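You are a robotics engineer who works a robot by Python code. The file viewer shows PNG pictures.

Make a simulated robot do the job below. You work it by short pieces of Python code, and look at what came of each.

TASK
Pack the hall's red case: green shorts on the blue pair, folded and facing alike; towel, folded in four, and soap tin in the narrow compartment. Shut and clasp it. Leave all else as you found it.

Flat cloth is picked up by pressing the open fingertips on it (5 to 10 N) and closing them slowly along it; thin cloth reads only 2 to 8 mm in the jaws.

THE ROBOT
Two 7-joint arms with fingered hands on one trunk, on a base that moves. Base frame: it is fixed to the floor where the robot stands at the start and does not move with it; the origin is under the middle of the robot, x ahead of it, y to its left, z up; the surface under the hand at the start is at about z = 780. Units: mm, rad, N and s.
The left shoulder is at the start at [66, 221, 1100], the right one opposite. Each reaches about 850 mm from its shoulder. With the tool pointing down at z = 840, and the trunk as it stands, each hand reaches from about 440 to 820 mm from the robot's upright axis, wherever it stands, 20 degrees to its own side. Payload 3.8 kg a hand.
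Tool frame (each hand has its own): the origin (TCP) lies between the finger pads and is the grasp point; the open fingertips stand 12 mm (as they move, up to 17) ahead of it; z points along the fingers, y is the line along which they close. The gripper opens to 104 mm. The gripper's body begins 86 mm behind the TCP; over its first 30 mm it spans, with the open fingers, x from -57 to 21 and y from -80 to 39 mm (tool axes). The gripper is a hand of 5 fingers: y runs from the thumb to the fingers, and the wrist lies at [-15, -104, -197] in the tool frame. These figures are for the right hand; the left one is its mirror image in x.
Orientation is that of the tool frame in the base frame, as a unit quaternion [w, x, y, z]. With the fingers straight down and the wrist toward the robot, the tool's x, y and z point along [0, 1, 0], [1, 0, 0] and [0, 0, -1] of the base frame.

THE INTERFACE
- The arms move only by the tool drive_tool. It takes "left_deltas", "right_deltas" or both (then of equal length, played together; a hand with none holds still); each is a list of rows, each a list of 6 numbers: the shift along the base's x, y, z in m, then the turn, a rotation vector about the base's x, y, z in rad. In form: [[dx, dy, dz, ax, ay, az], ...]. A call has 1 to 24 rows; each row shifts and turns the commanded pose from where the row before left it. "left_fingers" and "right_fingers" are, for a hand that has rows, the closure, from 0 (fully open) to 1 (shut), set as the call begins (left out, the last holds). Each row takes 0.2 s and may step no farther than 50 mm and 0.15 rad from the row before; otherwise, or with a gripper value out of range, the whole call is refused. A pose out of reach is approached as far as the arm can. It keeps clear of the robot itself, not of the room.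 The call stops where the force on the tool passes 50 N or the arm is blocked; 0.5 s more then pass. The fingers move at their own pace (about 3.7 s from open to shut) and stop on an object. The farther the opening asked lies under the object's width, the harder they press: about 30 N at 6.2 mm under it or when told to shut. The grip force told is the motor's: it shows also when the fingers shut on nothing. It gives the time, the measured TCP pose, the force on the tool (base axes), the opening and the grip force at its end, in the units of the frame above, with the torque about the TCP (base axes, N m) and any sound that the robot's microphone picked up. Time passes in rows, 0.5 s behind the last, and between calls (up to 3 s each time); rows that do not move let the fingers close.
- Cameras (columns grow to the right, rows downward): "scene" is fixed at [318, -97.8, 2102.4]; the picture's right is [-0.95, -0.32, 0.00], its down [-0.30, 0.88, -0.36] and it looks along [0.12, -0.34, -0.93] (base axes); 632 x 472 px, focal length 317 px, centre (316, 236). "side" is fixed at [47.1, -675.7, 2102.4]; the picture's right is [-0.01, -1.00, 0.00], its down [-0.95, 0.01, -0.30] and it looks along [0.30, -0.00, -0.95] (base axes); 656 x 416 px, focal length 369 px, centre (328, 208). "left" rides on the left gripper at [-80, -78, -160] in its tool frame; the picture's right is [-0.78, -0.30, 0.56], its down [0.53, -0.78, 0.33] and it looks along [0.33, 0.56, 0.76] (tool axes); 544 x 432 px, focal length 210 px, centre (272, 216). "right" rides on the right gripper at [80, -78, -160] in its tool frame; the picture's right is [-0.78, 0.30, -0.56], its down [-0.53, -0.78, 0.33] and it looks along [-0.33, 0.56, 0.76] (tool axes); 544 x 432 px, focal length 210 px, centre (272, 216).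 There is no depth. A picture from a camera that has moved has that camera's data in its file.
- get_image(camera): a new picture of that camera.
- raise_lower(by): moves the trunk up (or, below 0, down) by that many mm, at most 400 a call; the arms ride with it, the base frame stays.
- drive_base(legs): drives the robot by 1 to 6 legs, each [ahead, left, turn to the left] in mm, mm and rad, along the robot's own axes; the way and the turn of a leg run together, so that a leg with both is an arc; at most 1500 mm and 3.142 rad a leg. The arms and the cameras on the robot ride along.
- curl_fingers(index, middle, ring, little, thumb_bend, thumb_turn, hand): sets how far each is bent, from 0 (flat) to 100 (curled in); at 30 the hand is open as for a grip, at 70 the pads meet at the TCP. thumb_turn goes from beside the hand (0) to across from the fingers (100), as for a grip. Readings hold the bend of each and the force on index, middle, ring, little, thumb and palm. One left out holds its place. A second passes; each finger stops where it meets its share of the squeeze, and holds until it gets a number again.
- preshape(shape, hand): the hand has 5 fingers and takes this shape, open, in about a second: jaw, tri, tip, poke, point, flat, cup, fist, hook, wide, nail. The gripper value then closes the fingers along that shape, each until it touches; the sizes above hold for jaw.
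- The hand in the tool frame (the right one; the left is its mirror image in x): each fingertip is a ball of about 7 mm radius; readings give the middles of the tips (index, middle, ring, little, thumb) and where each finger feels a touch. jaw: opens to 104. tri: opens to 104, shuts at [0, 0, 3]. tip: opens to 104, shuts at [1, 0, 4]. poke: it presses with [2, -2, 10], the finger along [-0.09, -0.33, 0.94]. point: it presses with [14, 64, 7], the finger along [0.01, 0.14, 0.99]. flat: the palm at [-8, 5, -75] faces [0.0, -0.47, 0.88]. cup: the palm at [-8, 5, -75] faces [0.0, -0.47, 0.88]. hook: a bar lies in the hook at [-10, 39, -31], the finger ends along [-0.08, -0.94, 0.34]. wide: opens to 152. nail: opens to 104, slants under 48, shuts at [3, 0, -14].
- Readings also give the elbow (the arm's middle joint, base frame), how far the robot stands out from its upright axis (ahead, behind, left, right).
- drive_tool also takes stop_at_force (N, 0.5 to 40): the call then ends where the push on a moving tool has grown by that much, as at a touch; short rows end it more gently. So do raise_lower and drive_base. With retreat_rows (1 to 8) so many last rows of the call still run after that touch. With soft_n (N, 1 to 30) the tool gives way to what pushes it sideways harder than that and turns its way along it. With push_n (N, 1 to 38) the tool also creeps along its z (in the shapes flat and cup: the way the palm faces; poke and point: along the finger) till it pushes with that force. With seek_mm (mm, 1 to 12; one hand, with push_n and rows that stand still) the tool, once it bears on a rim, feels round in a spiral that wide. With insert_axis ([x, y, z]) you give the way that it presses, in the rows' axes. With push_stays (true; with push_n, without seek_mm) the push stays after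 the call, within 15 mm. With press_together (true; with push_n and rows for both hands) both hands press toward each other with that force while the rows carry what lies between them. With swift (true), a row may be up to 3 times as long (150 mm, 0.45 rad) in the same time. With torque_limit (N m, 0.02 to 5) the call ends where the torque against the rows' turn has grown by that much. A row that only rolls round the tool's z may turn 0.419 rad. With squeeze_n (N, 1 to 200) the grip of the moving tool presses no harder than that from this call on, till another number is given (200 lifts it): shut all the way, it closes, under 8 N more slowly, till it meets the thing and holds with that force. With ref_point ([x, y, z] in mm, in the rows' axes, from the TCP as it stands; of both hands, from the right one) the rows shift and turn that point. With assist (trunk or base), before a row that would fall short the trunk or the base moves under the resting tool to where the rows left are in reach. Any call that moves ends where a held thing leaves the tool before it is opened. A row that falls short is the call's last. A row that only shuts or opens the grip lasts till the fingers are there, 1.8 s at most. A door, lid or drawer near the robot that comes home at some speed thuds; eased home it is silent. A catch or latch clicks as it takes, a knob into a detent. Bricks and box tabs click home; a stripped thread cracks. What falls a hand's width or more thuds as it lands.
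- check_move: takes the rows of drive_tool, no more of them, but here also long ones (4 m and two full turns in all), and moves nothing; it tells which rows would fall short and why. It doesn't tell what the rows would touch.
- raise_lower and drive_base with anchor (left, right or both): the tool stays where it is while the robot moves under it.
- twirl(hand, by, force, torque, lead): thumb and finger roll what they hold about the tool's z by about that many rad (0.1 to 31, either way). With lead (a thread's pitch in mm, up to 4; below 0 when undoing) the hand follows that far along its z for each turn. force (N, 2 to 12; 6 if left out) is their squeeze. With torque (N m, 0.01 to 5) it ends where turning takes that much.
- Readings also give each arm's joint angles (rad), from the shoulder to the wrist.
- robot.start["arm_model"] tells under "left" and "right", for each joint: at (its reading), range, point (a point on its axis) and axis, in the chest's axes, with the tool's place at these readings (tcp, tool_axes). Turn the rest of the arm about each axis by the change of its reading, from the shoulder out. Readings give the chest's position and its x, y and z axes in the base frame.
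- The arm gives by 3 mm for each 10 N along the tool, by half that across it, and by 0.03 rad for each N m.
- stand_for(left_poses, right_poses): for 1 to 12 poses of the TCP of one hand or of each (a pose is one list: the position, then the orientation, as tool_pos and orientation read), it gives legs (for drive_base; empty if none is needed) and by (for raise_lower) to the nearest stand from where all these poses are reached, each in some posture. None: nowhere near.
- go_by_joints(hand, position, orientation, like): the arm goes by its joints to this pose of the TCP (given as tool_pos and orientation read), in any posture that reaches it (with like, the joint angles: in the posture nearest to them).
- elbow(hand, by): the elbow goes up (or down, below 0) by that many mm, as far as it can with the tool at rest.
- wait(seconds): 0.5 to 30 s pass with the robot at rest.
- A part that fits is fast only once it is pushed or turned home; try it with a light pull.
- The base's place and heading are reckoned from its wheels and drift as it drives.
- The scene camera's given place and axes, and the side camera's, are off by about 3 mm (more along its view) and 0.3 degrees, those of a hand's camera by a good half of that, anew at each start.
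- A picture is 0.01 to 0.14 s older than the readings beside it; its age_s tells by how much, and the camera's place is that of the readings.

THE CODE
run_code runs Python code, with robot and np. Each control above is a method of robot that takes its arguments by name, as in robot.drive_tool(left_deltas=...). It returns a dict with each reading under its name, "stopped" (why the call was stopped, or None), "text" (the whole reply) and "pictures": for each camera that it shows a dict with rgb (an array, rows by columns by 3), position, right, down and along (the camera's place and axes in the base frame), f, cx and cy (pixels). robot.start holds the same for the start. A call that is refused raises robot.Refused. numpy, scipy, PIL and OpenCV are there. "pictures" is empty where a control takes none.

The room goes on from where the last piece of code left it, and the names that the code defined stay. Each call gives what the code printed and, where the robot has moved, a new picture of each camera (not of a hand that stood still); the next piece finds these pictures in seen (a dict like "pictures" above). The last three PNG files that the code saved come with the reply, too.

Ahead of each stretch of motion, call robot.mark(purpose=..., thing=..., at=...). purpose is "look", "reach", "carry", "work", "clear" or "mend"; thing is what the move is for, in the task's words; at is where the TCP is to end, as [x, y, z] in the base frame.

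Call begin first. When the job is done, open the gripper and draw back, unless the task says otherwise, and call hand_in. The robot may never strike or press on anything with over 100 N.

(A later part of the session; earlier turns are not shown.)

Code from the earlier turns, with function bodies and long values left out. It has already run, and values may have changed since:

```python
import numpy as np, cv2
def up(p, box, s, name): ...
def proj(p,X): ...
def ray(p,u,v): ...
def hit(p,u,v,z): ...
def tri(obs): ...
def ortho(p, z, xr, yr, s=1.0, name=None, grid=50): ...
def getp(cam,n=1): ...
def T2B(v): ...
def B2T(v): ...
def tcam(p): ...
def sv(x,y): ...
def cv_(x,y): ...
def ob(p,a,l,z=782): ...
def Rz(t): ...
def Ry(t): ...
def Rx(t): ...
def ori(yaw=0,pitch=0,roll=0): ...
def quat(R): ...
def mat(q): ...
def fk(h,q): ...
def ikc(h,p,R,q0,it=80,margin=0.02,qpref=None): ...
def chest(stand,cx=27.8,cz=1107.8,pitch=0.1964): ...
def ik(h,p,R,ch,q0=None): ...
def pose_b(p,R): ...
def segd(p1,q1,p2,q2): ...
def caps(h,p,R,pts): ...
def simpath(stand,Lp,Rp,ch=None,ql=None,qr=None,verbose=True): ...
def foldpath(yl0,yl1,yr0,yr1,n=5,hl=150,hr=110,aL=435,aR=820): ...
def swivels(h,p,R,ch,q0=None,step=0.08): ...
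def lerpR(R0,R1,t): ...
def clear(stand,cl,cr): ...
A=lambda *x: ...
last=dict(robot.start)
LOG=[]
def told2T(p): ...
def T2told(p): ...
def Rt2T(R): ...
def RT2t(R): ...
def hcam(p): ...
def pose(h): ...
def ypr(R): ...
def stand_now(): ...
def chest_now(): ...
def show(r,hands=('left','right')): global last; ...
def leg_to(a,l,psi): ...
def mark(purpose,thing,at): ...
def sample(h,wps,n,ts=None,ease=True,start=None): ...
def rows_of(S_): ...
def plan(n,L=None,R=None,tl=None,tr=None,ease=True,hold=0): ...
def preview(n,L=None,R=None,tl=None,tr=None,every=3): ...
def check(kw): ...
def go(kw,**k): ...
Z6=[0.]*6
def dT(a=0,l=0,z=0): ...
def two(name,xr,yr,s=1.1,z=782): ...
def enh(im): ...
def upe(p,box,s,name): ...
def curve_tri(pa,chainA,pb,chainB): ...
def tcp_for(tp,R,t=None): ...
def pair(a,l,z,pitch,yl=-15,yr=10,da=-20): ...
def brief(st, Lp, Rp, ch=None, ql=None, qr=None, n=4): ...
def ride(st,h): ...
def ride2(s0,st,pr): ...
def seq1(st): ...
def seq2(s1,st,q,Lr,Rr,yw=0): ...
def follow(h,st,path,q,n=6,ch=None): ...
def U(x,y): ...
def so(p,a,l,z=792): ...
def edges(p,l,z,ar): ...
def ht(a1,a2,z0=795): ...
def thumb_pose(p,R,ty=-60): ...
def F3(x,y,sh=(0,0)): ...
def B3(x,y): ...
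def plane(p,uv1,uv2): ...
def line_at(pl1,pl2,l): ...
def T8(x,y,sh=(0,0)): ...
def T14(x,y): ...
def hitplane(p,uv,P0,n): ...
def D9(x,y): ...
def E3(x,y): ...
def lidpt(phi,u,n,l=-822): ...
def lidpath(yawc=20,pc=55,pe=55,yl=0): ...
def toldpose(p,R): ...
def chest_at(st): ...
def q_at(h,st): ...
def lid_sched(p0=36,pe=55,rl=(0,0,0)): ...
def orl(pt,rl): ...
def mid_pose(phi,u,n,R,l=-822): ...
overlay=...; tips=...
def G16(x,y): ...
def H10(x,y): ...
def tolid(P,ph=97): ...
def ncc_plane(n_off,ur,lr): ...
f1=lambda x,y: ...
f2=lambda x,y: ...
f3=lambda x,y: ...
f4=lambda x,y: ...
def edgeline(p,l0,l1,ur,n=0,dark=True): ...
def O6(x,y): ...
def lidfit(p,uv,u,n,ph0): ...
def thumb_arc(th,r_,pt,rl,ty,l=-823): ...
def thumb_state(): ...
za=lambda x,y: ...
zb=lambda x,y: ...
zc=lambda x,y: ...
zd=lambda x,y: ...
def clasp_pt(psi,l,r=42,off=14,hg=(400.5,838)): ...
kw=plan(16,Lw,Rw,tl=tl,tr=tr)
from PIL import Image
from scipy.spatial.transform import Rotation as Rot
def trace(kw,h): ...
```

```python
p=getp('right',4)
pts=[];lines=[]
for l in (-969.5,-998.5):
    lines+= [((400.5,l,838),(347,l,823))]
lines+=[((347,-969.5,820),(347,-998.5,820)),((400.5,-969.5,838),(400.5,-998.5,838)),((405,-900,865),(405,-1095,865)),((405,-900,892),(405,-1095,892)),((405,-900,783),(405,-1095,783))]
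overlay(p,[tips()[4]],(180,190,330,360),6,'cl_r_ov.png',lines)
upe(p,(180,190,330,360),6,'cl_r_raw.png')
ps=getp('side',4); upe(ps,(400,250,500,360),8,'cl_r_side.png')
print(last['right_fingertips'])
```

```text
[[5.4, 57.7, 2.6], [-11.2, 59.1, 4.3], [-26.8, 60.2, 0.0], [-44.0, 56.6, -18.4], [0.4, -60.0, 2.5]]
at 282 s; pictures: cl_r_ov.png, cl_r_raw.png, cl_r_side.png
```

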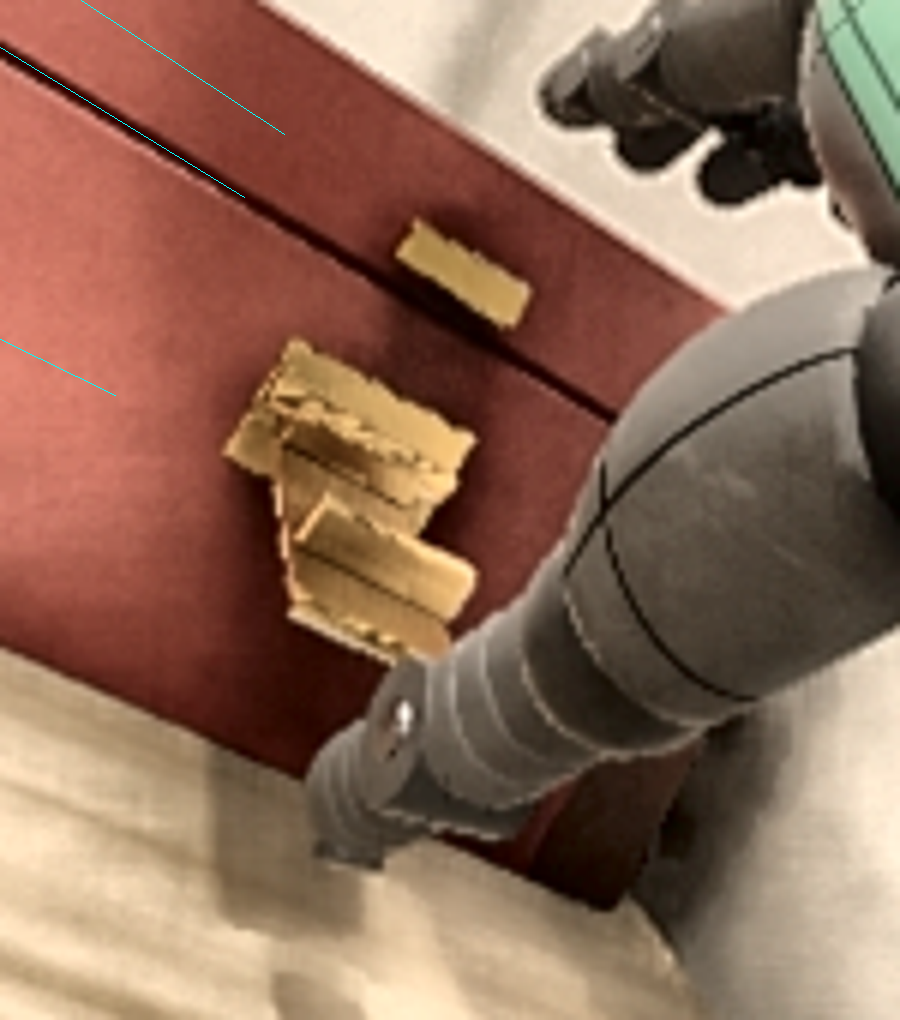

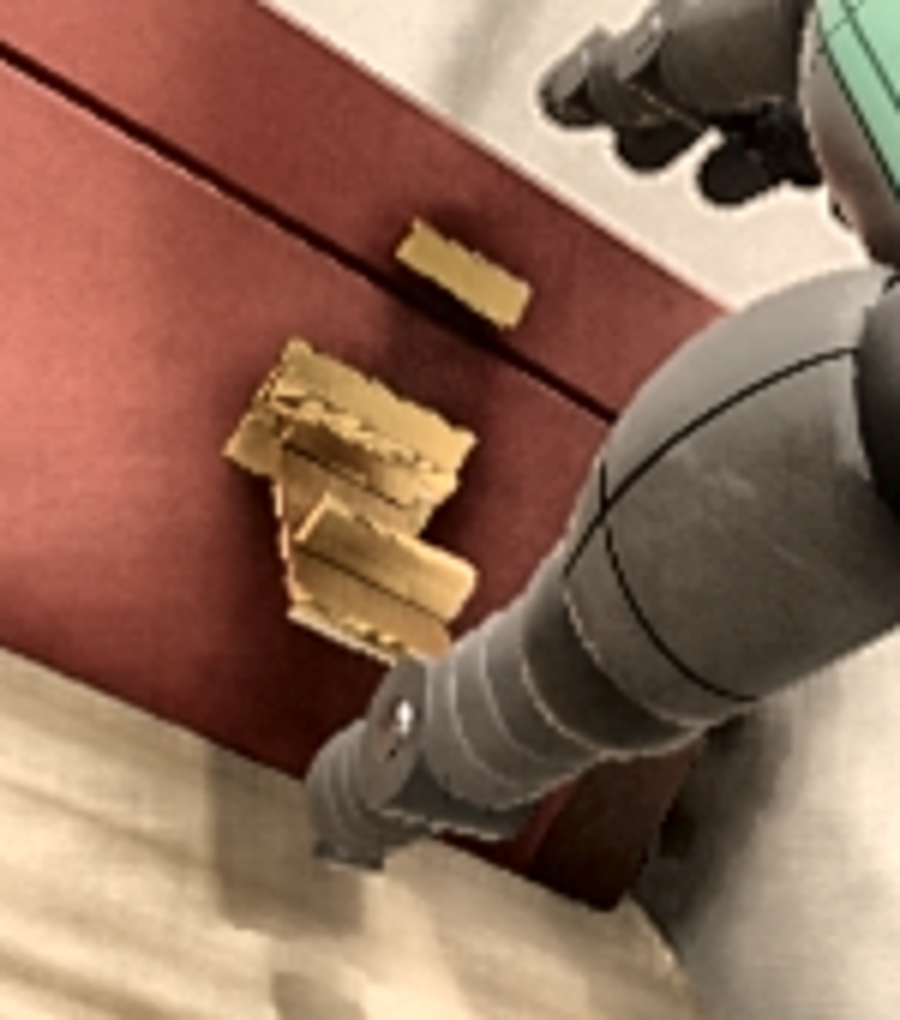

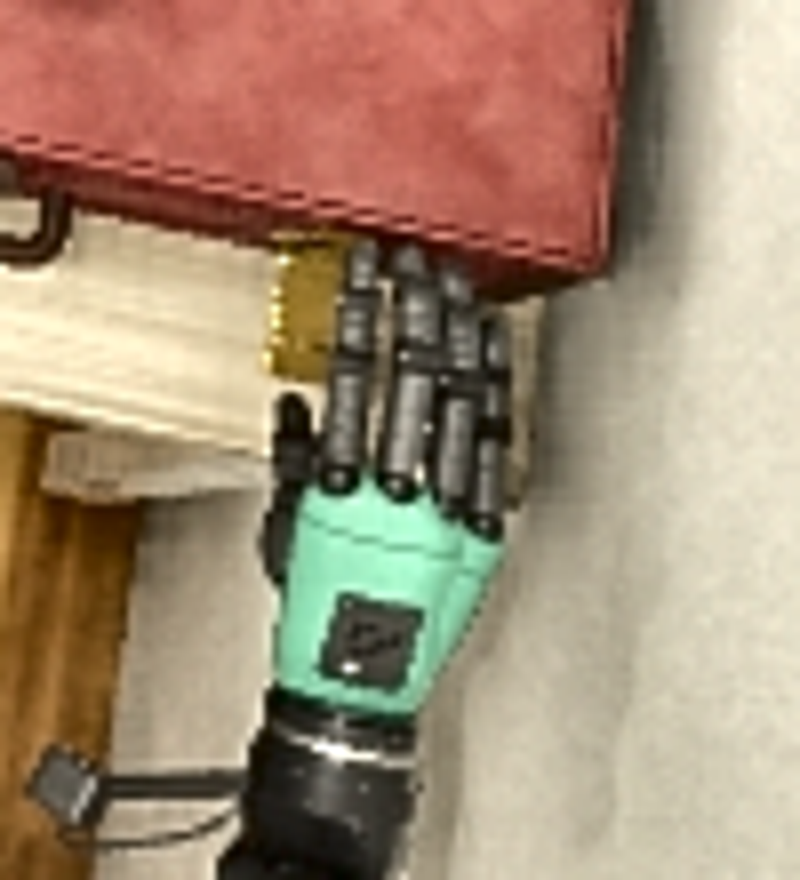

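```python
ph=hcam(p)
overlay(ph,[tips()[4]],(180,190,330,360),6,'cl_r_ov2.png',lines)
print(ph['position'].round(1))
px=lambda x,y:(180+x/6,190+y/6)
for nm,(x,y),a in [('keeper TL',(416,221),399),('keeper TR',(532,288),399),('keeper BR',(513,329),399),('keeper BL',(396,256),399),('base TL',(294,340),403),('base TR',(477,437),403),('base BL',(222,452),403),('tip BL',(290,612),347),('tipL top',(292,600),347),('rib TL',(326,494),357),('rib TR',(476,575),357),('lid edge',(500,170),405),('rim',(300,232),405),('foot',(150,703),405)]:
    print(nm,hitplane(ph,px(x,y),A(a,0,0),A(1,0,0)).round(1))
```

```text
[ 179.7 -905.3  859.4]
keeper TL [ 399.  -967.1  874.4]
keeper TR [ 399.  -993.   875.5]
keeper BR [ 399.  -994.   867.2]
keeper BL [ 399.  -967.4  867.2]
base TL [ 403.  -960.7  845.4]
base TR [  403.  -1000.5   846.7]
base BL [ 403.  -960.5  822.7]
tip BL [ 347.  -966.2  817.8]
tipL top [ 347.  -965.5  819.3]
rib TL [ 357.  -965.3  831.9]
rib TR [ 357.  -992.2  831.8]
lid edge [ 405.  -977.5  891.4]
rim [ 405.  -951.7  862.1]
foot [ 405.  -973.9  779.8]
at 282 s; pictures: cl_r_ov2.png
```

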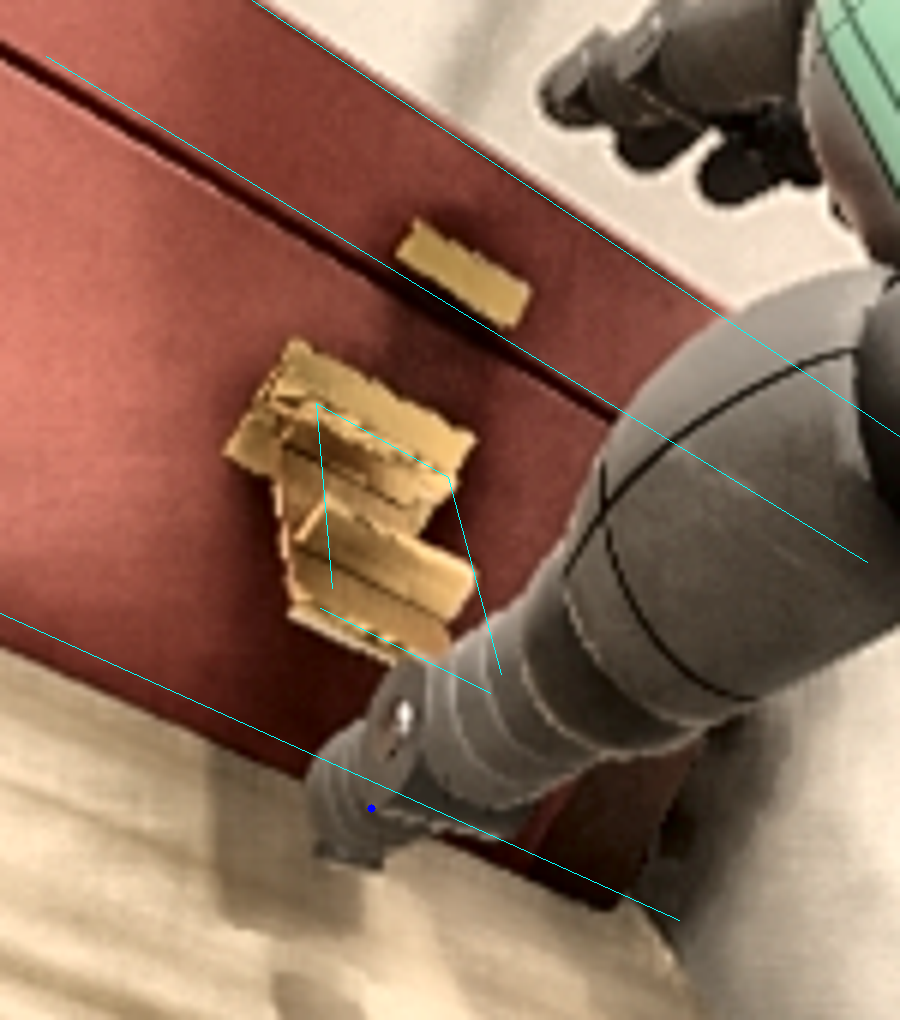

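```python
for nm,(x,y),l in [('IP joint',(402,716),-976),('tip front',(305,790),-982),('tip bottom',(345,868),-982),('top of IP',(410,660),-982),('prox',(520,595),-984)]:
    print(nm,hitplane(ph,px(x,y),A(0,l,0),A(0,1,0)).round(1))
HG=(400.5,835.5)
for psi in (-13,0,15,30,45,60,75,85,90):
    print(psi,clasp_pt(psi,-980,hg=HG).round(1))
```

```text
IP joint [ 322.3 -976.   819.1]
tip front [ 348.6 -982.   797.6]
tip bottom [ 327.1 -982.   799.2]
top of IP [ 340.7 -982.   820.7]
prox [ 326.7 -984.   836.9]
-13 [ 362.7 -980.   812.4]
0 [ 358.5 -980.   821.5]
15 [ 356.3 -980.   832.8]
30 [ 357.1 -980.   844.4]
45 [ 360.9 -980.   855.3]
60 [ 367.4 -980.   864.9]
75 [ 376.1 -980.   872.4]
85 [ 382.9 -980.   876.1]
90 [ 386.5 -980.   877.5]
at 282 s; pictures: none, as the robot has not moved
```

```python
mark('work','lid of the red case (hold it down)',(570,-830,899))
r=go(dict(left_deltas=[Z6]*8),push_n=22,push_stays=True)
print(r['text'][:1500])
```

```text
t 284.3 stopped: None | stand [  99.7 -477.1  -34.2] chest [  73. -454. 1344.] pitch 0.003 travel [-414.0, 42.0]
  left [ 569.6 -830.9  912.5] ypr [-60.    0.3  -0.2] F [-0.7  4.2 20.8] gap 11.2 grip 0.0 ff [1.3, 0.5, 0.1, 0.1, 19.4, 0.1] elb [ 464. -438. 1236.] q [ 1.22  0.14 -1.74  0.92  1.   -0.61  0.66]
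  right [ 356.4 -983.1  860.7] ypr [ 0.7 64.  -0.3] F [-0.1 -0.3  0.2] gap 98.1 grip 0.0 ff [0.1, 0.0, 0.0, 0.0, 0.0, 0.1] elb [  11. -820. 1099.] q [ 0.33  0.46 -0.47  0.49 -0.1   1.25  0.61]
  + left_mean force [-0.44, 3.3, 17.69]
  + left_still pressing with 22
  + left_touch [[-5.2, 13.9, 11.6], [13.1, 10.1, 12.2], None, None, [-3.1, -17.3, 11.7]]
  + right_mean force [-0.21, -0.39, 0.18]
  + left joints allow a turn about the tool's z of [0.175, -1.047]
time_s: 284.3
left_tool_pos: [363.5, -936.2, 912.5]
left_orientation: [0.003, 0.988, 0.151, -0.001]
left_wrist_force: [0.2, 4.3, 20.8]
left_mean force: [-0.44, 3.3, 17.69]
left_still pressing with: 22
left_wrist_torque: [0.28, 0.09, -0.03]
left_finger_gap: 11.2
left_gripper_force: 0.0
left_shape: tri
left_bend: [66.0, 66.0, 95.0, 96.0, 65.0, 100.0]
left_finger forces: [1.3, 0.5, 0.1, 0.1, 19.4, 0.1]
left_fingertips: [[-10.0, 11.6, 3.8], [8.7, 11.8, 3.9], [24.8, -6.2, -55.7], [36.0, -8.4, -61.9], [0.7, -14.3, 3.9]]
left_touch: [[-5.2, 13.9, 11.6], [13.1, 10.1, 12.2], -, -, [-3.1, -17.3, 11.7]]
left_joint angles: [1.215, 0.136, -1.738, 0.92, 0.997, -0.614, 0.66]
left_elbow: [346.0, -530.1, 1235.9]
right_tool_pos: [122.1, -1038.0, 860.7]
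right_orientation: [0.413, 0.66, 0.533, 0.332]
right_wrist_force: [-0.2, -0.3, 0.2]
right_mean force: [-0.21, -0.39, 0.18]
right_wrist_torque: [0.02, 0.03, 0.11]
right_finger_gap: 98.1
right_gripper_force: 0.0
right_shape: jaw
right_bend: [31.0, 30.0, 30.0, 30.0, 33.0, 97.0]
right_finger forces: [0.1, 0.0, 0.0, 0.0, 0.0, 0.1]
right_fingertips: [[5.4, 57.7, 2.6], [-11.2, 59.1, 4.3], [-26.8, 60.2, 0.0], [-44.0, 56.6, -18.4], [0.4, -60.0, 2.5]]
right_joint angles: [0.328, 0.457, -0.471, 0.492, -0.101, 1.255, 0.607]
right_elbow: [-179.0, -802.9, 1099.0]
left joints allow a turn about the tool's z of: [0.175, -1.047]
trunk travel left (down, up): [-414.0, 42.0]
robot x, y, heading: [-17.6, -488.1, -0.817]
stands out: [640.0, 370.0, 330.0, 480.0]
ches
at 284 s; pictures: scene, side
```

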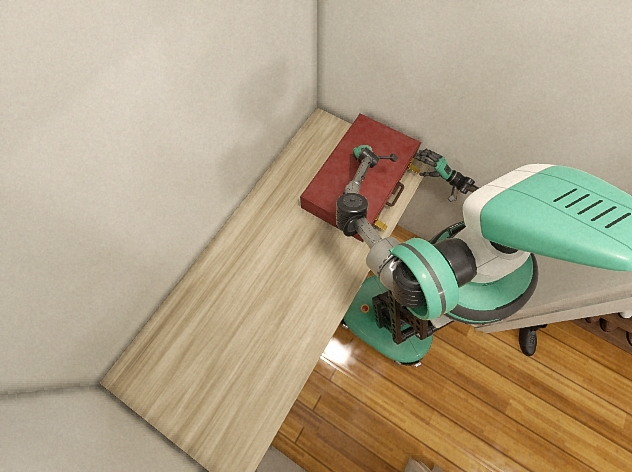

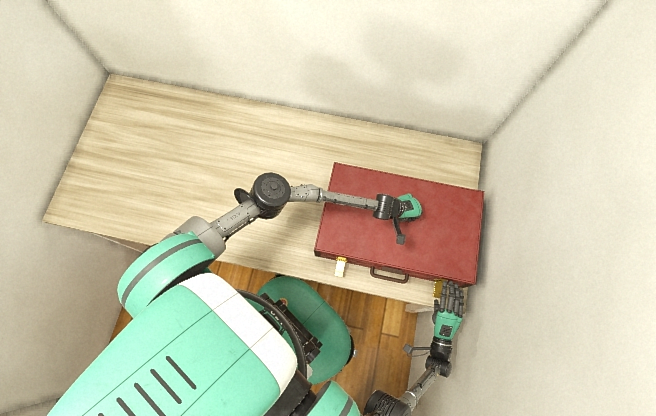

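```python
R64=orl(64,0)
LC=-980.5
tp=[(345,800.5),(354,801),(356,811),(356,822),(356,833),(357,844),(361,855),(367,865)]
wps=[thumb_pose((a,LC,z),R64,-60) for a,z in tp]
kw=plan(12,R=wps)
c=check(kw)
if 'every row is in reach' in c['text']:
    mark('work','right clasp of the red case',wps[-1][0])
    r=go(kw)
    print([t.round(1) for t in tips()], last.get('right_touch'))
    p=getp('right',3); upe(p,(170,200,330,380),5,'cl_r_up.png')
```

```text
check: every row is in reach
right fingertips at the last pose, as now bent (base frame): [[186.0, -1045.0, 969.0], [184.0, -1062.0, 970.0], [178.0, -1077.0, 973.0], [156.0, -1090.0, 978.0], [134.0, -1039.0, 864.0]]
t 287.9 stopped: None | stand [  99.7 -477.1  -34.2] chest [  73. -453. 1344.] pitch 0.003 travel [-414.0, 42.0]
  left [ 570.2 -830.4  912.5] ypr [-60.    0.2  -0.3] F [-0.7  5.5 21.6] gap 11.4 grip 0.0 ff [2.4, 0.3, 0.0, 0.0, 19.4, 0.0] elb [ 464. -438. 1236.] q [ 1.21  0.14 -1.74  0.92  1.   -0.61  0.66]
  right [ 393.1 -981.8  919. ] ypr [-0.2 64.1 -0.1] F [-0.9 -0.3  0. ] gap 100.1 grip 0.1 ff [0.0, 0.0, 0.0, 0.0, 0.5, 0.1] elb [ -35. -825. 1101.] q [ 0.2   0.56 -0.43  0.95 -0.07  0.95  0.65]
  + left_still pressing with 22
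  + left_touch [[-5.9, 13.2, 11.9], None, None, None, [-4.1, -17.4, 11.6]]
  + right_touch [None, None, None, None, [1.6, -55.4, 5.8]]
  + right joints allow a turn about the tool's z of [1.571, -3.84]
[array([ 420.7, -976.5,  969.7]), array([ 422.7, -993.2,  970.3]), array([  419.3, -1008.7,   973.2]), array([  401.1, -1025.8,   978. ]), array([ 368.3, -981.1,  864.7])] [None, None, None, None, [1.6, -55.4, 5.8]]
at 288 s; pictures: scene, right, side, cl_r_up.png
```

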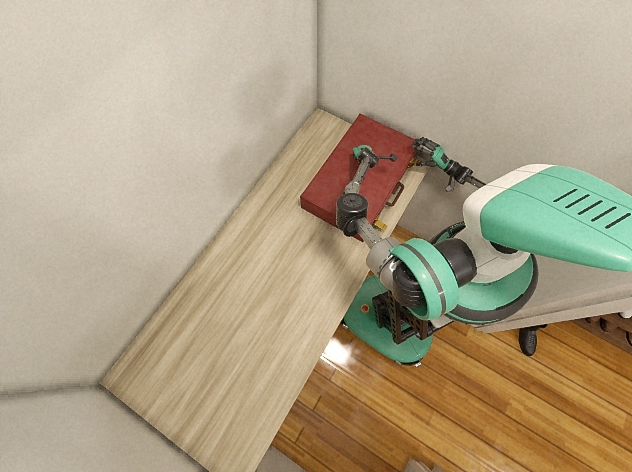

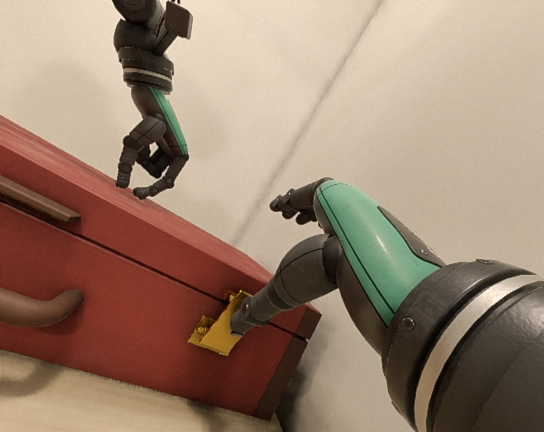

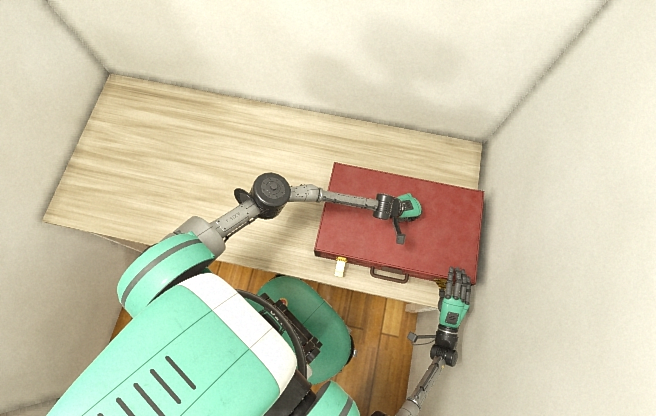

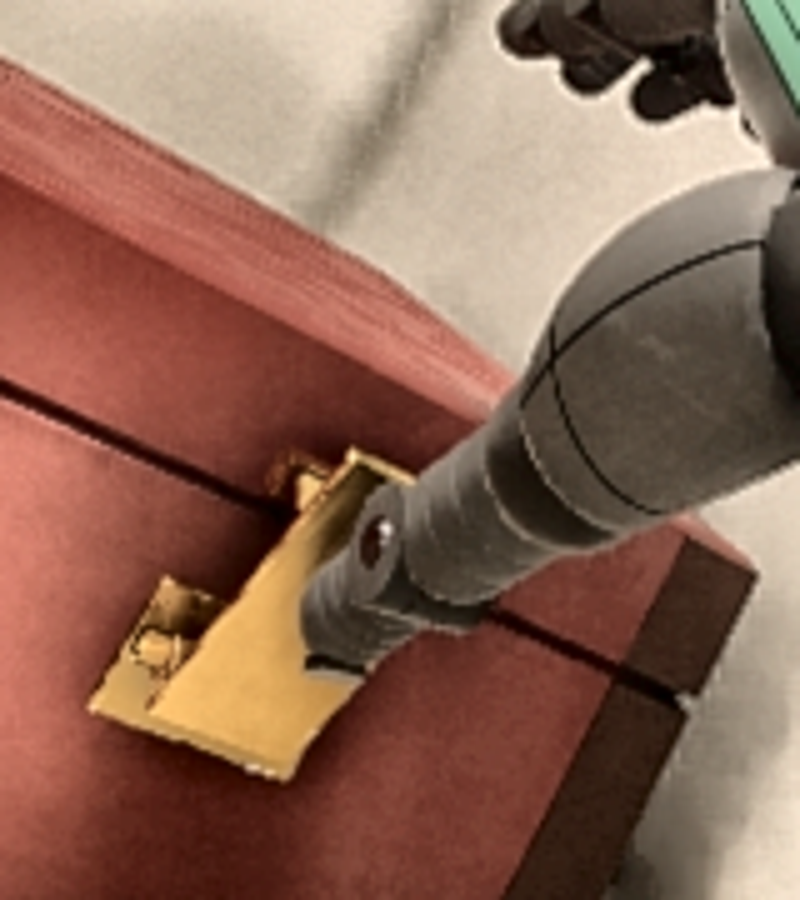

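```python
tp=[(376,872),(383,876),(388,877.5),(395,878)]
wps=[thumb_pose((a,LC,z),R64,-60) for a,z in tp]
kw=plan(10,R=wps,ease=False)
mark('work','right clasp of the red case',thumb_pose((387,LC,877.5),R64,-60)[0])
r=go(kw,stop_at_force=16)
print([t.round(1) for t in tips()], last.get('right_touch'))
print([l for l in r['text'].split('\n') if 'sound' in l or 'click' in l or 'heard' in l])
p=getp('right',3); upe(p,(170,200,330,380),5,'cl_r_up2.png')
```

```text
t 290.4 stopped: None | stand [  99.5 -477.1  -34.3] chest [  71. -453. 1345.] pitch 0.001 travel [-414.0, 42.0]
  left [ 568.8 -830.3  913. ] ypr [-60.    0.3  -0.2] F [ 0.4  5.  19.9] gap 9.2 grip 0.0 ff [1.9, 0.1, 0.0, 0.1, 18.2, 0.0] elb [ 464. -438. 1236.] q [ 1.21  0.13 -1.74  0.92  1.   -0.61  0.66]
  right [ 412.4 -981.9  932.5] ypr [-0.1 62.7 -0.1] F [-14.8   0.5   3. ] gap 101.0 grip 0.0 ff [0.0, 0.0, 0.0, 0.1, 14.3, 0.0] elb [ -30. -830. 1104.] q [ 0.23  0.57 -0.45  0.99 -0.08  0.87  0.69]
  + left_still pressing with 22
  + left_touch [[-6.4, 13.5, 11.8], None, None, None, [-3.6, -16.0, 11.7]]
  + right_touch [None, None, None, None, [-0.4, -64.0, 2.3]]
  + right joints allow a turn about the tool's z of [1.396, -3.84]
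[array([ 441.2, -976.6,  982.6]), array([ 443.3, -993.2,  983. ]), array([  439.9, -1008.8,   986. ]), array([  421.9, -1025.9,   991.3]), array([ 380.4, -980.3,  874.1])] [None, None, None, None, [-0.4, -64.0, 2.3]]
[]
at 290 s; pictures: scene, right, side, cl_r_up2.png
```

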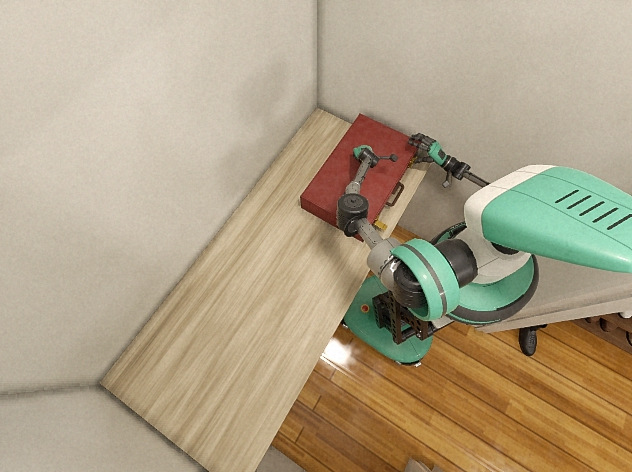

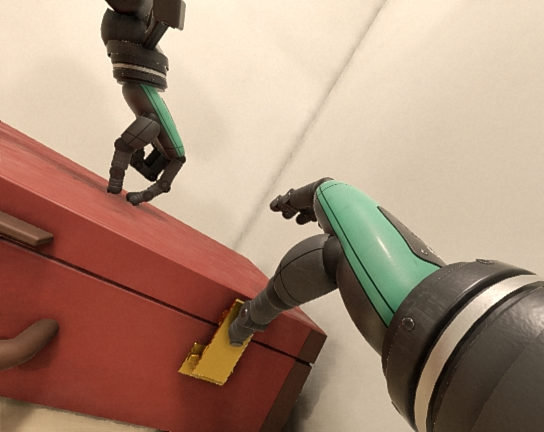

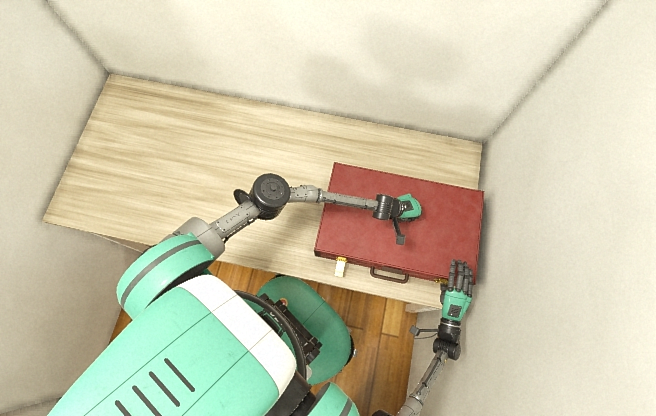

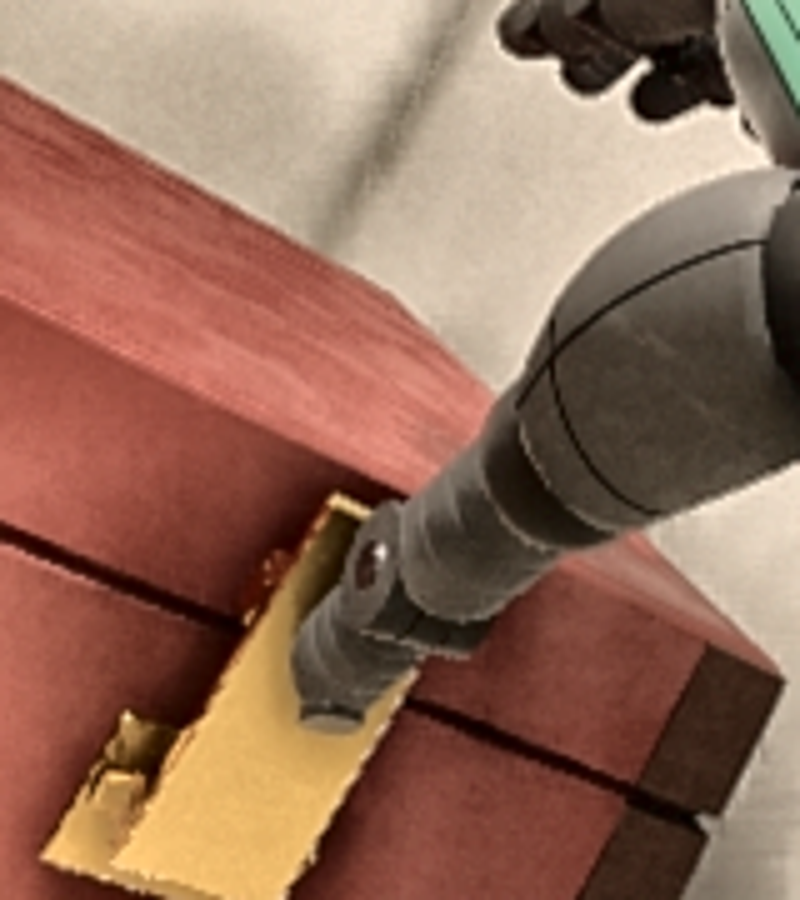

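```python
print(last['right_fingertips'],last['right_bend'],last['right_wrist_torque'])
print(r['text'][-700:])
ph=hcam(p)
px=lambda x,y:(170+x/5,200+y/5)
for nm,(x,y),l in [('tip L',(333,493),-966),('foot L',(112,866),-966)]:
    print(nm,hitplane(ph,px(x,y),A(0,l,0),A(0,1,0)).round(1))
for nm,(x,y),a in [('lid edge',(200,395),405),('rim',(100,565),405),('base BL',(40,858),403),('corner',(785,678),404)]:
    print(nm,hitplane(ph,px(x,y),A(a,0,0),A(1,0,0)).round(1))
```

```text
[[5.4, 57.7, 2.6], [-11.2, 59.1, 4.3], [-26.8, 60.2, 0.0], [-44.0, 56.6, -18.4], [1.5, -66.6, -1.6]] [31.0, 30.0, 30.0, 30.0, 6.0, 97.0] [0.3, 0.94, 0.12]
w
right_bend: [31.0, 30.0, 30.0, 30.0, 6.0, 97.0]
right_finger forces: [0.0, 0.0, 0.0, 0.1, 14.3, 0.0]
right_fingertips: [[5.4, 57.7, 2.6], [-11.2, 59.1, 4.3], [-26.8, 60.2, 0.0], [-44.0, 56.6, -18.4], [1.5, -66.6, -1.6]]
right_touch: [-, -, -, -, [-0.4, -64.0, 2.3]]
right_joint angles: [0.229, 0.572, -0.45, 0.991, -0.08, 0.866, 0.688]
right_elbow: [-221.0, -804.1, 1104.2]
right joints allow a turn about the tool's z of: [1.396, -3.84]
trunk travel left (down, up): [-414.0, 42.0]
robot x, y, heading: [-17.8, -488.0, -0.819]
stands out: [640.0, 370.0, 330.0, 450.0]
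chest position: [-40.7, -458.4, 1344.6]
chest axes: [[0.6875, -0.7262, -0.0013], [0.7262, 0.6875, 0.0002], [0.0007, -0.001, 1.0]]
tip L [ 385.1 -966.   893.7]
foot L [ 384.1 -966.   836.5]
lid edge [ 405.  -946.1  892.7]
rim [ 405.  -947.1  863.4]
base BL [ 403.  -963.2  821.9]
corner [  404.  -1079.7   894.1]
at 290 s; pictures: none, as the robot has not moved
```

```python
p=getp('right',8); ph=hcam(p); print(ph['position'].round(1))
box=(170,285,270,395)
ls=[((a,-969.5,836),(a,-969.5,893)) for a in (392.5,)]+[((403,-963.2,822),(403,-963.2,846))]+[((392.5,-969.5,836),(385,-969.5,893))]
overlay(ph,[tips()[4]],box,9,'cl_r_m1.png',ls)
upe(p,box,9,'cl_r_m0.png')
ps=getp('side',6); upe(ps,(415,260,475,320),14,'cl_r_m2.png')
```

```text
[ 234.5 -901.3  936.4]
at 290 s; pictures: cl_r_m1.png, cl_r_m0.png, cl_r_m2.png
```

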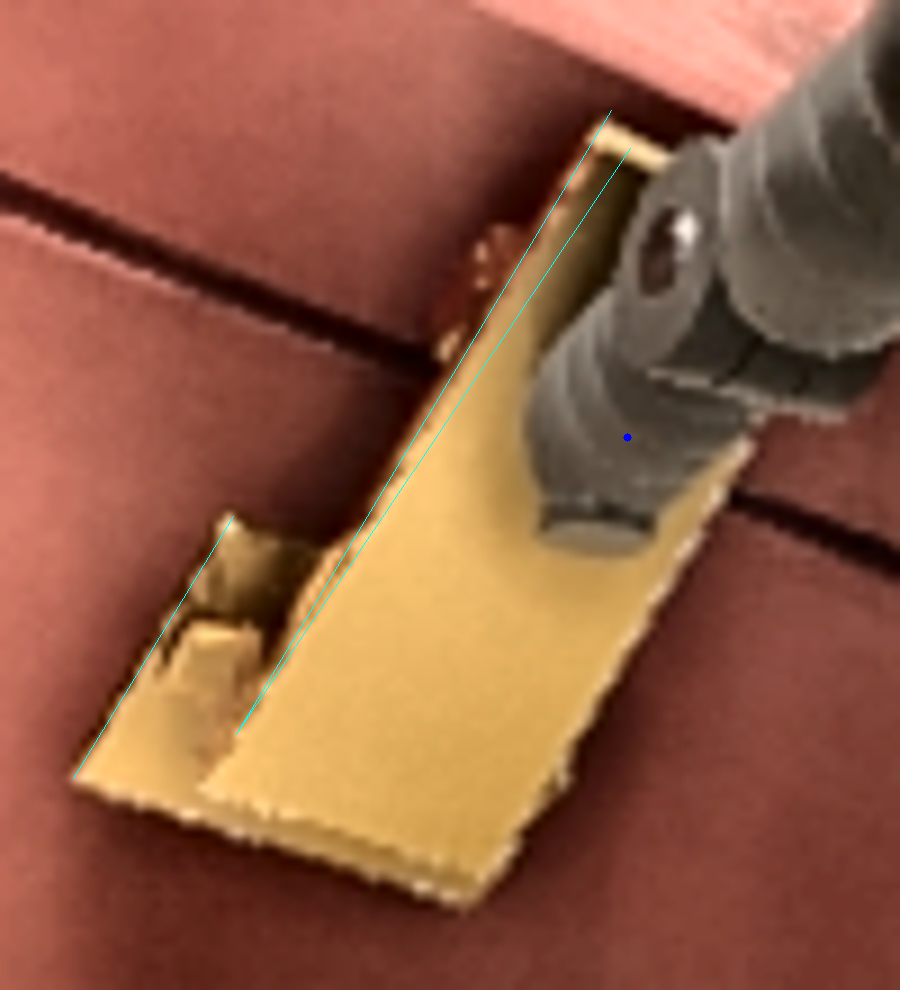

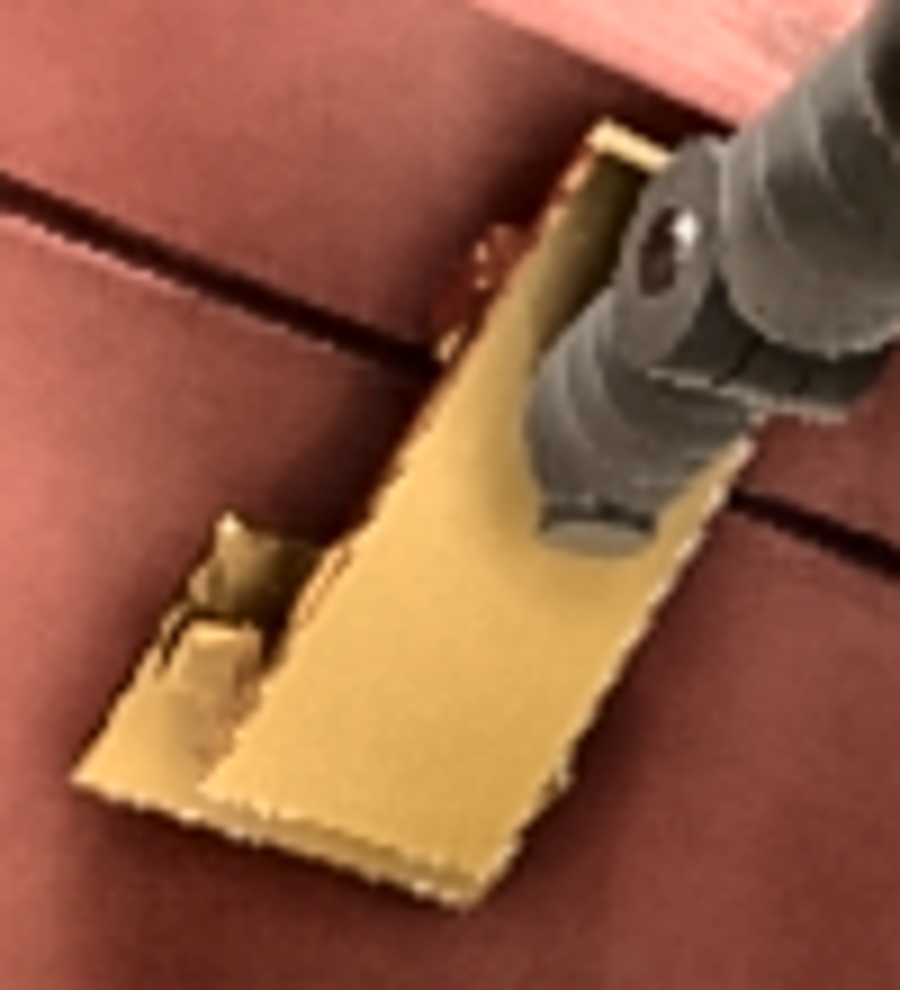

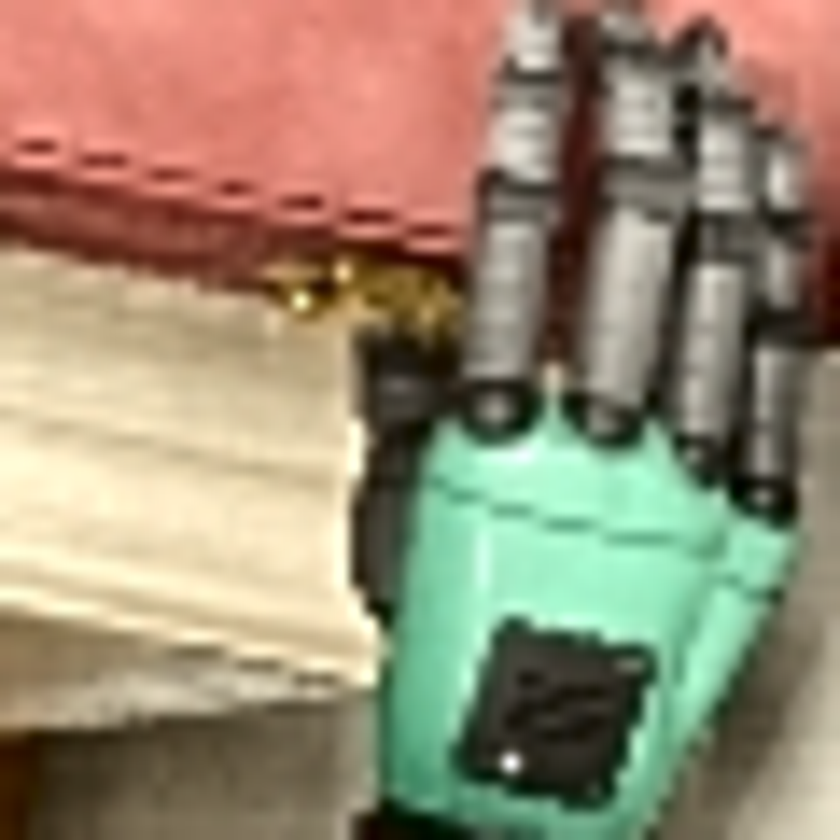

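```python
print(r['text'])
print([k for k in r.keys()])
print(set(k for L_ in LOG for k in L_.keys()))
```

```text
time_s: 290.4
left_tool_pos: [362.8, -935.4, 913.0]
left_orientation: [0.003, 0.988, 0.151, -0.001]
left_wrist_force: [1.5, 4.8, 19.9]
left_still pressing with: 22
left_wrist_torque: [0.25, 0.07, -0.03]
left_finger_gap: 9.2
left_gripper_force: 0.0
left_shape: tri
left_bend: [66.0, 66.0, 95.0, 96.0, 67.0, 100.0]
left_finger forces: [1.9, 0.1, 0.0, 0.1, 18.2, 0.0]
left_fingertips: [[-8.1, 12.1, 3.9], [8.7, 11.8, 3.9], [24.8, -6.2, -55.7], [36.0, -8.4, -61.9], [1.6, -12.7, 2.4]]
left_touch: [[-6.4, 13.5, 11.8], -, -, -, [-3.6, -16.0, 11.7]]
left_joint angles: [1.213, 0.134, -1.738, 0.916, 0.997, -0.613, 0.658]
left_elbow: [346.0, -530.1, 1235.9]
right_tool_pos: [177.0, -1049.1, 932.5]
right_orientation: [0.407, 0.668, 0.533, 0.324]
right_wrist_force: [-14.3, 3.7, 3.0]
right_wrist_torque: [0.3, 0.94, 0.12]
right_finger_gap: 101.0
right_gripper_force: 0.0
right_shape: jaw
right_bend: [31.0, 30.0, 30.0, 30.0, 6.0, 97.0]
right_finger forces: [0.0, 0.0, 0.0, 0.1, 14.3, 0.0]
right_fingertips: [[5.4, 57.7, 2.6], [-11.2, 59.1, 4.3], [-26.8, 60.2, 0.0], [-44.0, 56.6, -18.4], [1.5, -66.6, -1.6]]
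right_touch: [-, -, -, -, [-0.4, -64.0, 2.3]]
right_joint angles: [0.229, 0.572, -0.45, 0.991, -0.08, 0.866, 0.688]
right_elbow: [-221.0, -804.1, 1104.2]
right joints allow a turn about the tool's z of: [1.396, -3.84]
trunk travel left (down, up): [-414.0, 42.0]
robot x, y, heading: [-17.8, -488.0, -0.819]
stands out: [640.0, 370.0, 330.0, 450.0]
chest position: [-40.7, -458.4, 1344.6]
chest axes: [[0.6875, -0.7262, -0.0013], [0.7262, 0.6875, 0.0002], [0.0007, -0.001, 1.0]]
['stopped', 'text', 'time_s', 'left_tool_pos', 'left_orientation', 'left_wrist_force', 'left_still pressing with', 'left_wrist_torque', 'left_finger_gap', 'left_gripper_force', 'left_shape', 'left_bend', 'left_finger forces', 'left_fingertips', 'left_touch', 'left_joint angles', 'left_elbow', 'right_tool_pos', 'right_orientation', 'right_wrist_force', 'right_wrist_torque', 'right_finger_gap', 'right_gripper_force', 'right_shape', 'right_bend', 'right_finger forces', 'right_fingertips', 'right_touch', 'right_joint angles', 'right_elbow', "right joints allow a turn about the tool's z of", 'trunk travel left (down, up)', 'robot x, y, heading', 'stands out', 'chest position', 'chest axes', 'pictures']
{'left_shape', 'stopped in row 12 (left hand)', 'stopped in row 10 (right hand)', 'left_still pressing with', 'stopped in row 6 (left hand)', 'stopped', 'right_fingertips', 'left_mean force', 'right_elbow', 'right_touch', 'left_tool_pos', 'robot x, y, heading', 'left_finger forces', 'right_mean force', 'right_tool_pos', 'right_joint angles', 'time_s', 'trunk travel left (down, up)', 'text', 'left_joint angles', 'chest axes', "left joints allow a turn about the tool's z of", 'right_wrist_torque', 'stopped in row 1 (right hand)', 'right_gripper_force', "right joints allow a turn about the tool's z of", 'right_orientation',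 'left_touch', 'left_wrist_torque', 'stands out', 'stopped in row 17 (right hand)', 'chest position', 'arm_model', 'right_shape', 'pictures', 'left_fingertips', 'left_orientation', 'left_bend', 'left_gripper_force', 'right_finger_gap', 'right_bend', 'right_finger forces', 'right_wrist_force', 'left_finger_gap', 'left_wrist_force', 'left_elbow'}
at 290 s; pictures: none, as the robot has not moved
```

```python
rows=[dT(1.8,0,0.3) for _ in range(6)]
print(rows[0])
r=go(dict(right_deltas=rows),stop_at_force=15)
print([t.round(1) for t in tips()], last.get('right_touch'),last['right_bend'])
p=getp('right',6); ph=hcam(p)
overlay(ph,[tips()[4]],box,9,'cl_r_m3.png',ls)
```

```text
[0.0017563400091217061, -0.00039404285599204167, 0.0003, 0.0, 0.0, 0.0]
t 292.2 stopped: None | stand [  99.7 -477.2  -34.3] chest [  71. -454. 1344.] pitch 0.002 travel [-414.0, 42.0]
  left [ 572.2 -830.8  912.4] ypr [-59.9   0.7   0.1] F [ 5.   2.3 20.2] gap 9.5 grip 0.2 ff [6.1, 0.0, 0.1, 0.1, 14.4, 0.0] elb [ 463. -437. 1235.] q [ 1.21  0.14 -1.74  0.92  0.99 -0.61  0.66]
  right [ 421.1 -983.7  930.1] ypr [ 0.1 62.2 -0.4] F [-17.2  -1.4  -1.3] gap 103.0 grip 0.0 ff [0.0, 0.0, 0.1, 0.1, 17.1, 0.1] elb [ -21. -830. 1104.] q [ 0.26  0.56 -0.46  0.97 -0.09  0.86  0.69]
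  + left_still pressing with 22
  + left_touch [[-9.1, 13.0, 12.2], None, None, None, [-1.8, -12.6, 12.2]]
  + right_touch [None, None, None, None, [-2.9, -59.6, 4.6]]
  + right joints allow a turn about the tool's z of [1.396, -3.84]
  + heard click
[array([ 450.3, -978.3,  979.9]), array([ 452.4, -994.9,  980.4]), array([  449. , -1010.5,   983.5]), array([  431. , -1027.6,   988.9]), array([ 392.2, -986.8,  875.7])] [None, None, None, None, [-2.9, -59.6, 4.6]] [31.0, 30.0, 30.0, 30.0, 30.0, 98.0]
at 292 s; pictures: scene, right, left, side, cl_r_m3.png
```

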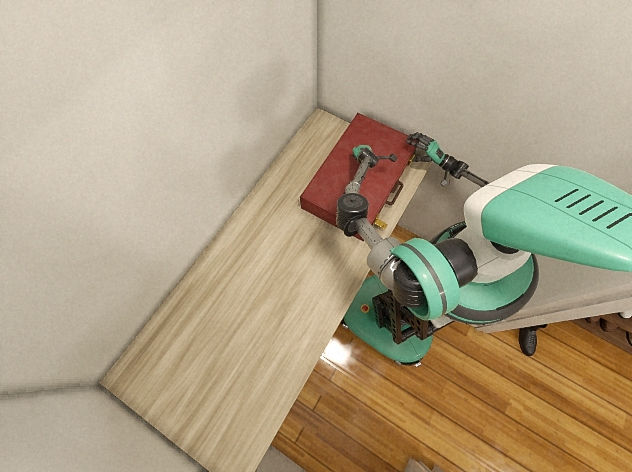

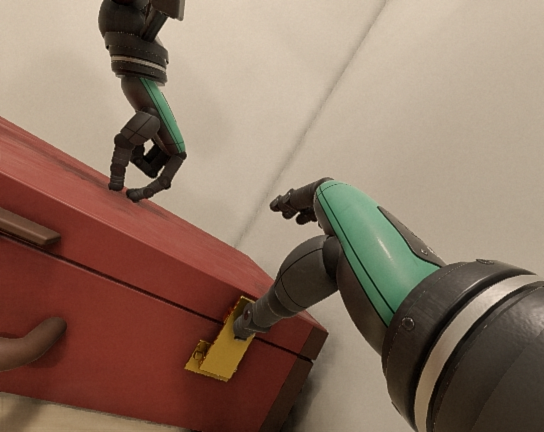

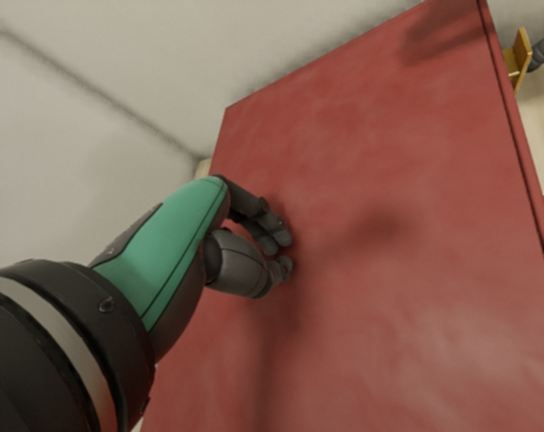

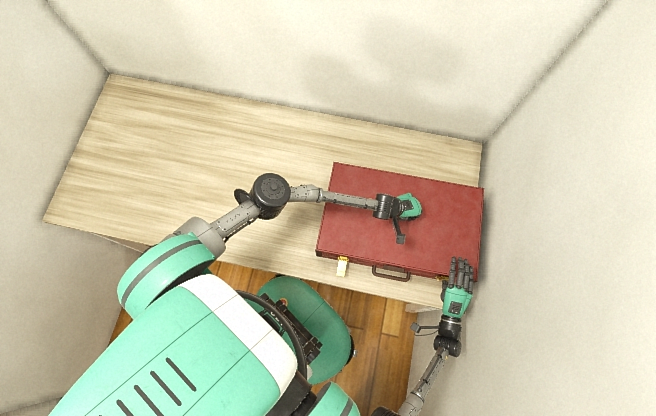

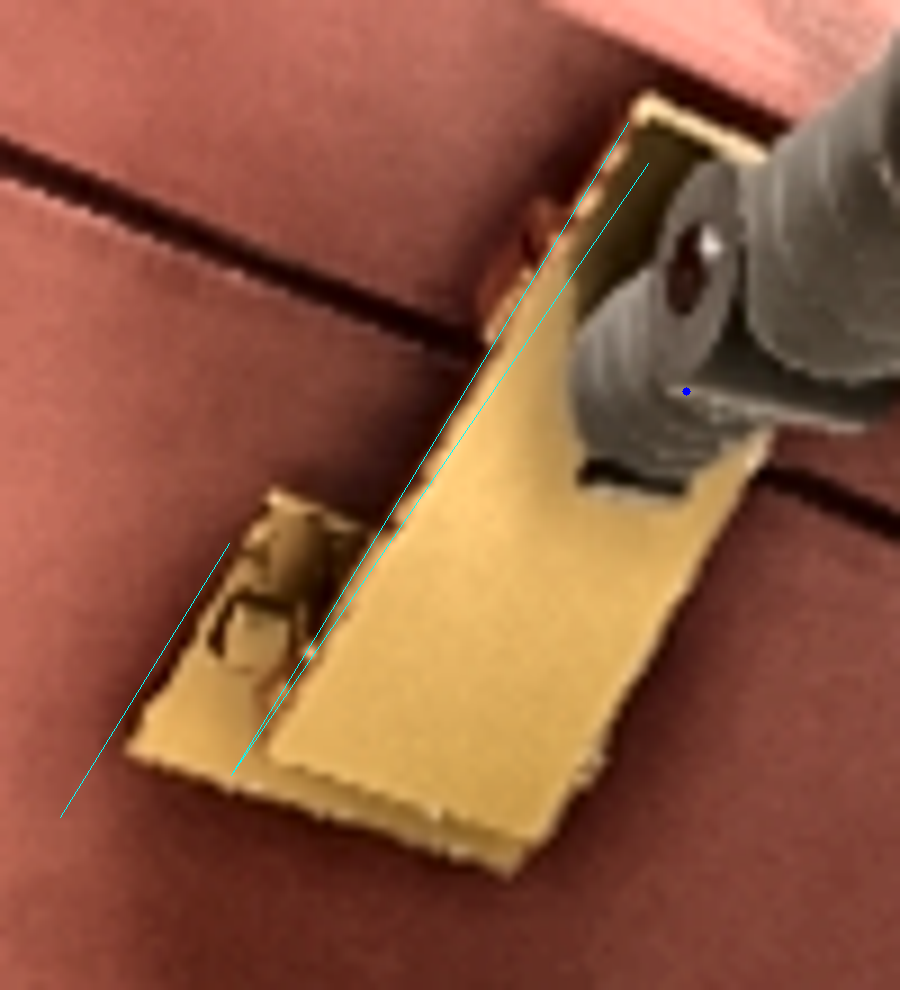

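```python
ps2=getp('side',6)
b=(300,150,500,300)
im1=enh(np.ascontiguousarray(ps['rgb'][b[1]:b[3],b[0]:b[2]])); im2=enh(np.ascontiguousarray(ps2['rgb'][b[1]:b[3],b[0]:b[2]]))
Image.fromarray(im1).resize((1200,900),Image.BICUBIC).save('sh_a.png'); Image.fromarray(im2).resize((1200,900),Image.BICUBIC).save('sh_b.png')
def redmask(p):
    x=p['rgb'].astype(float); return (x[...,0]-x[...,1])/(x[...,0]+1)
def corners(p,z=893):
    q=tcam(p); m=redmask(p)
    out={}
    # edges by subpixel crossing
    def cross(vals,idx):
        th=0.5*(vals[:2].mean()+vals[-2:].mean())
        for i in range(len(vals)-1):
            if (vals[i]-th)*(vals[i+1]-th)<=0: return idx[i]+(th-vals[i])/(vals[i+1]-vals[i])+0.5
    back=[]
    for u in range(345,475,4):
        v0=int(163+(u-335)*0.185); idx=np.arange(v0-6,v0+7); back.append(hit(q,u+0.5,cross(m[idx,u],idx),z))
    left=[]
    for v in list(range(168,184,2))+list(range(215,245,2)):
        u0=int(334-(v-163)*0.215); idx=np.arange(u0-5,u0+7); left.append(hit(q,cross(m[v,idx],idx),v+0.5,z))
    back=np.array(back); left=np.array(left)
    pb=np.polyfit(back[:,1]+820,back[:,0],1); pl=np.polyfit(left[:,0]-570,left[:,1],1)
    return pb,pl
print('before',corners(ps)); print('after',corners(ps2))
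```

```text
before (array([  0.00029952, 738.2026197 ]), array([  -0.00480244, -554.35522835]))
after (array([ -0.0199787 , 744.31655532]), array([   0.01543175, -556.22070285]))
at 292 s; pictures: sh_a.png, sh_b.png
```

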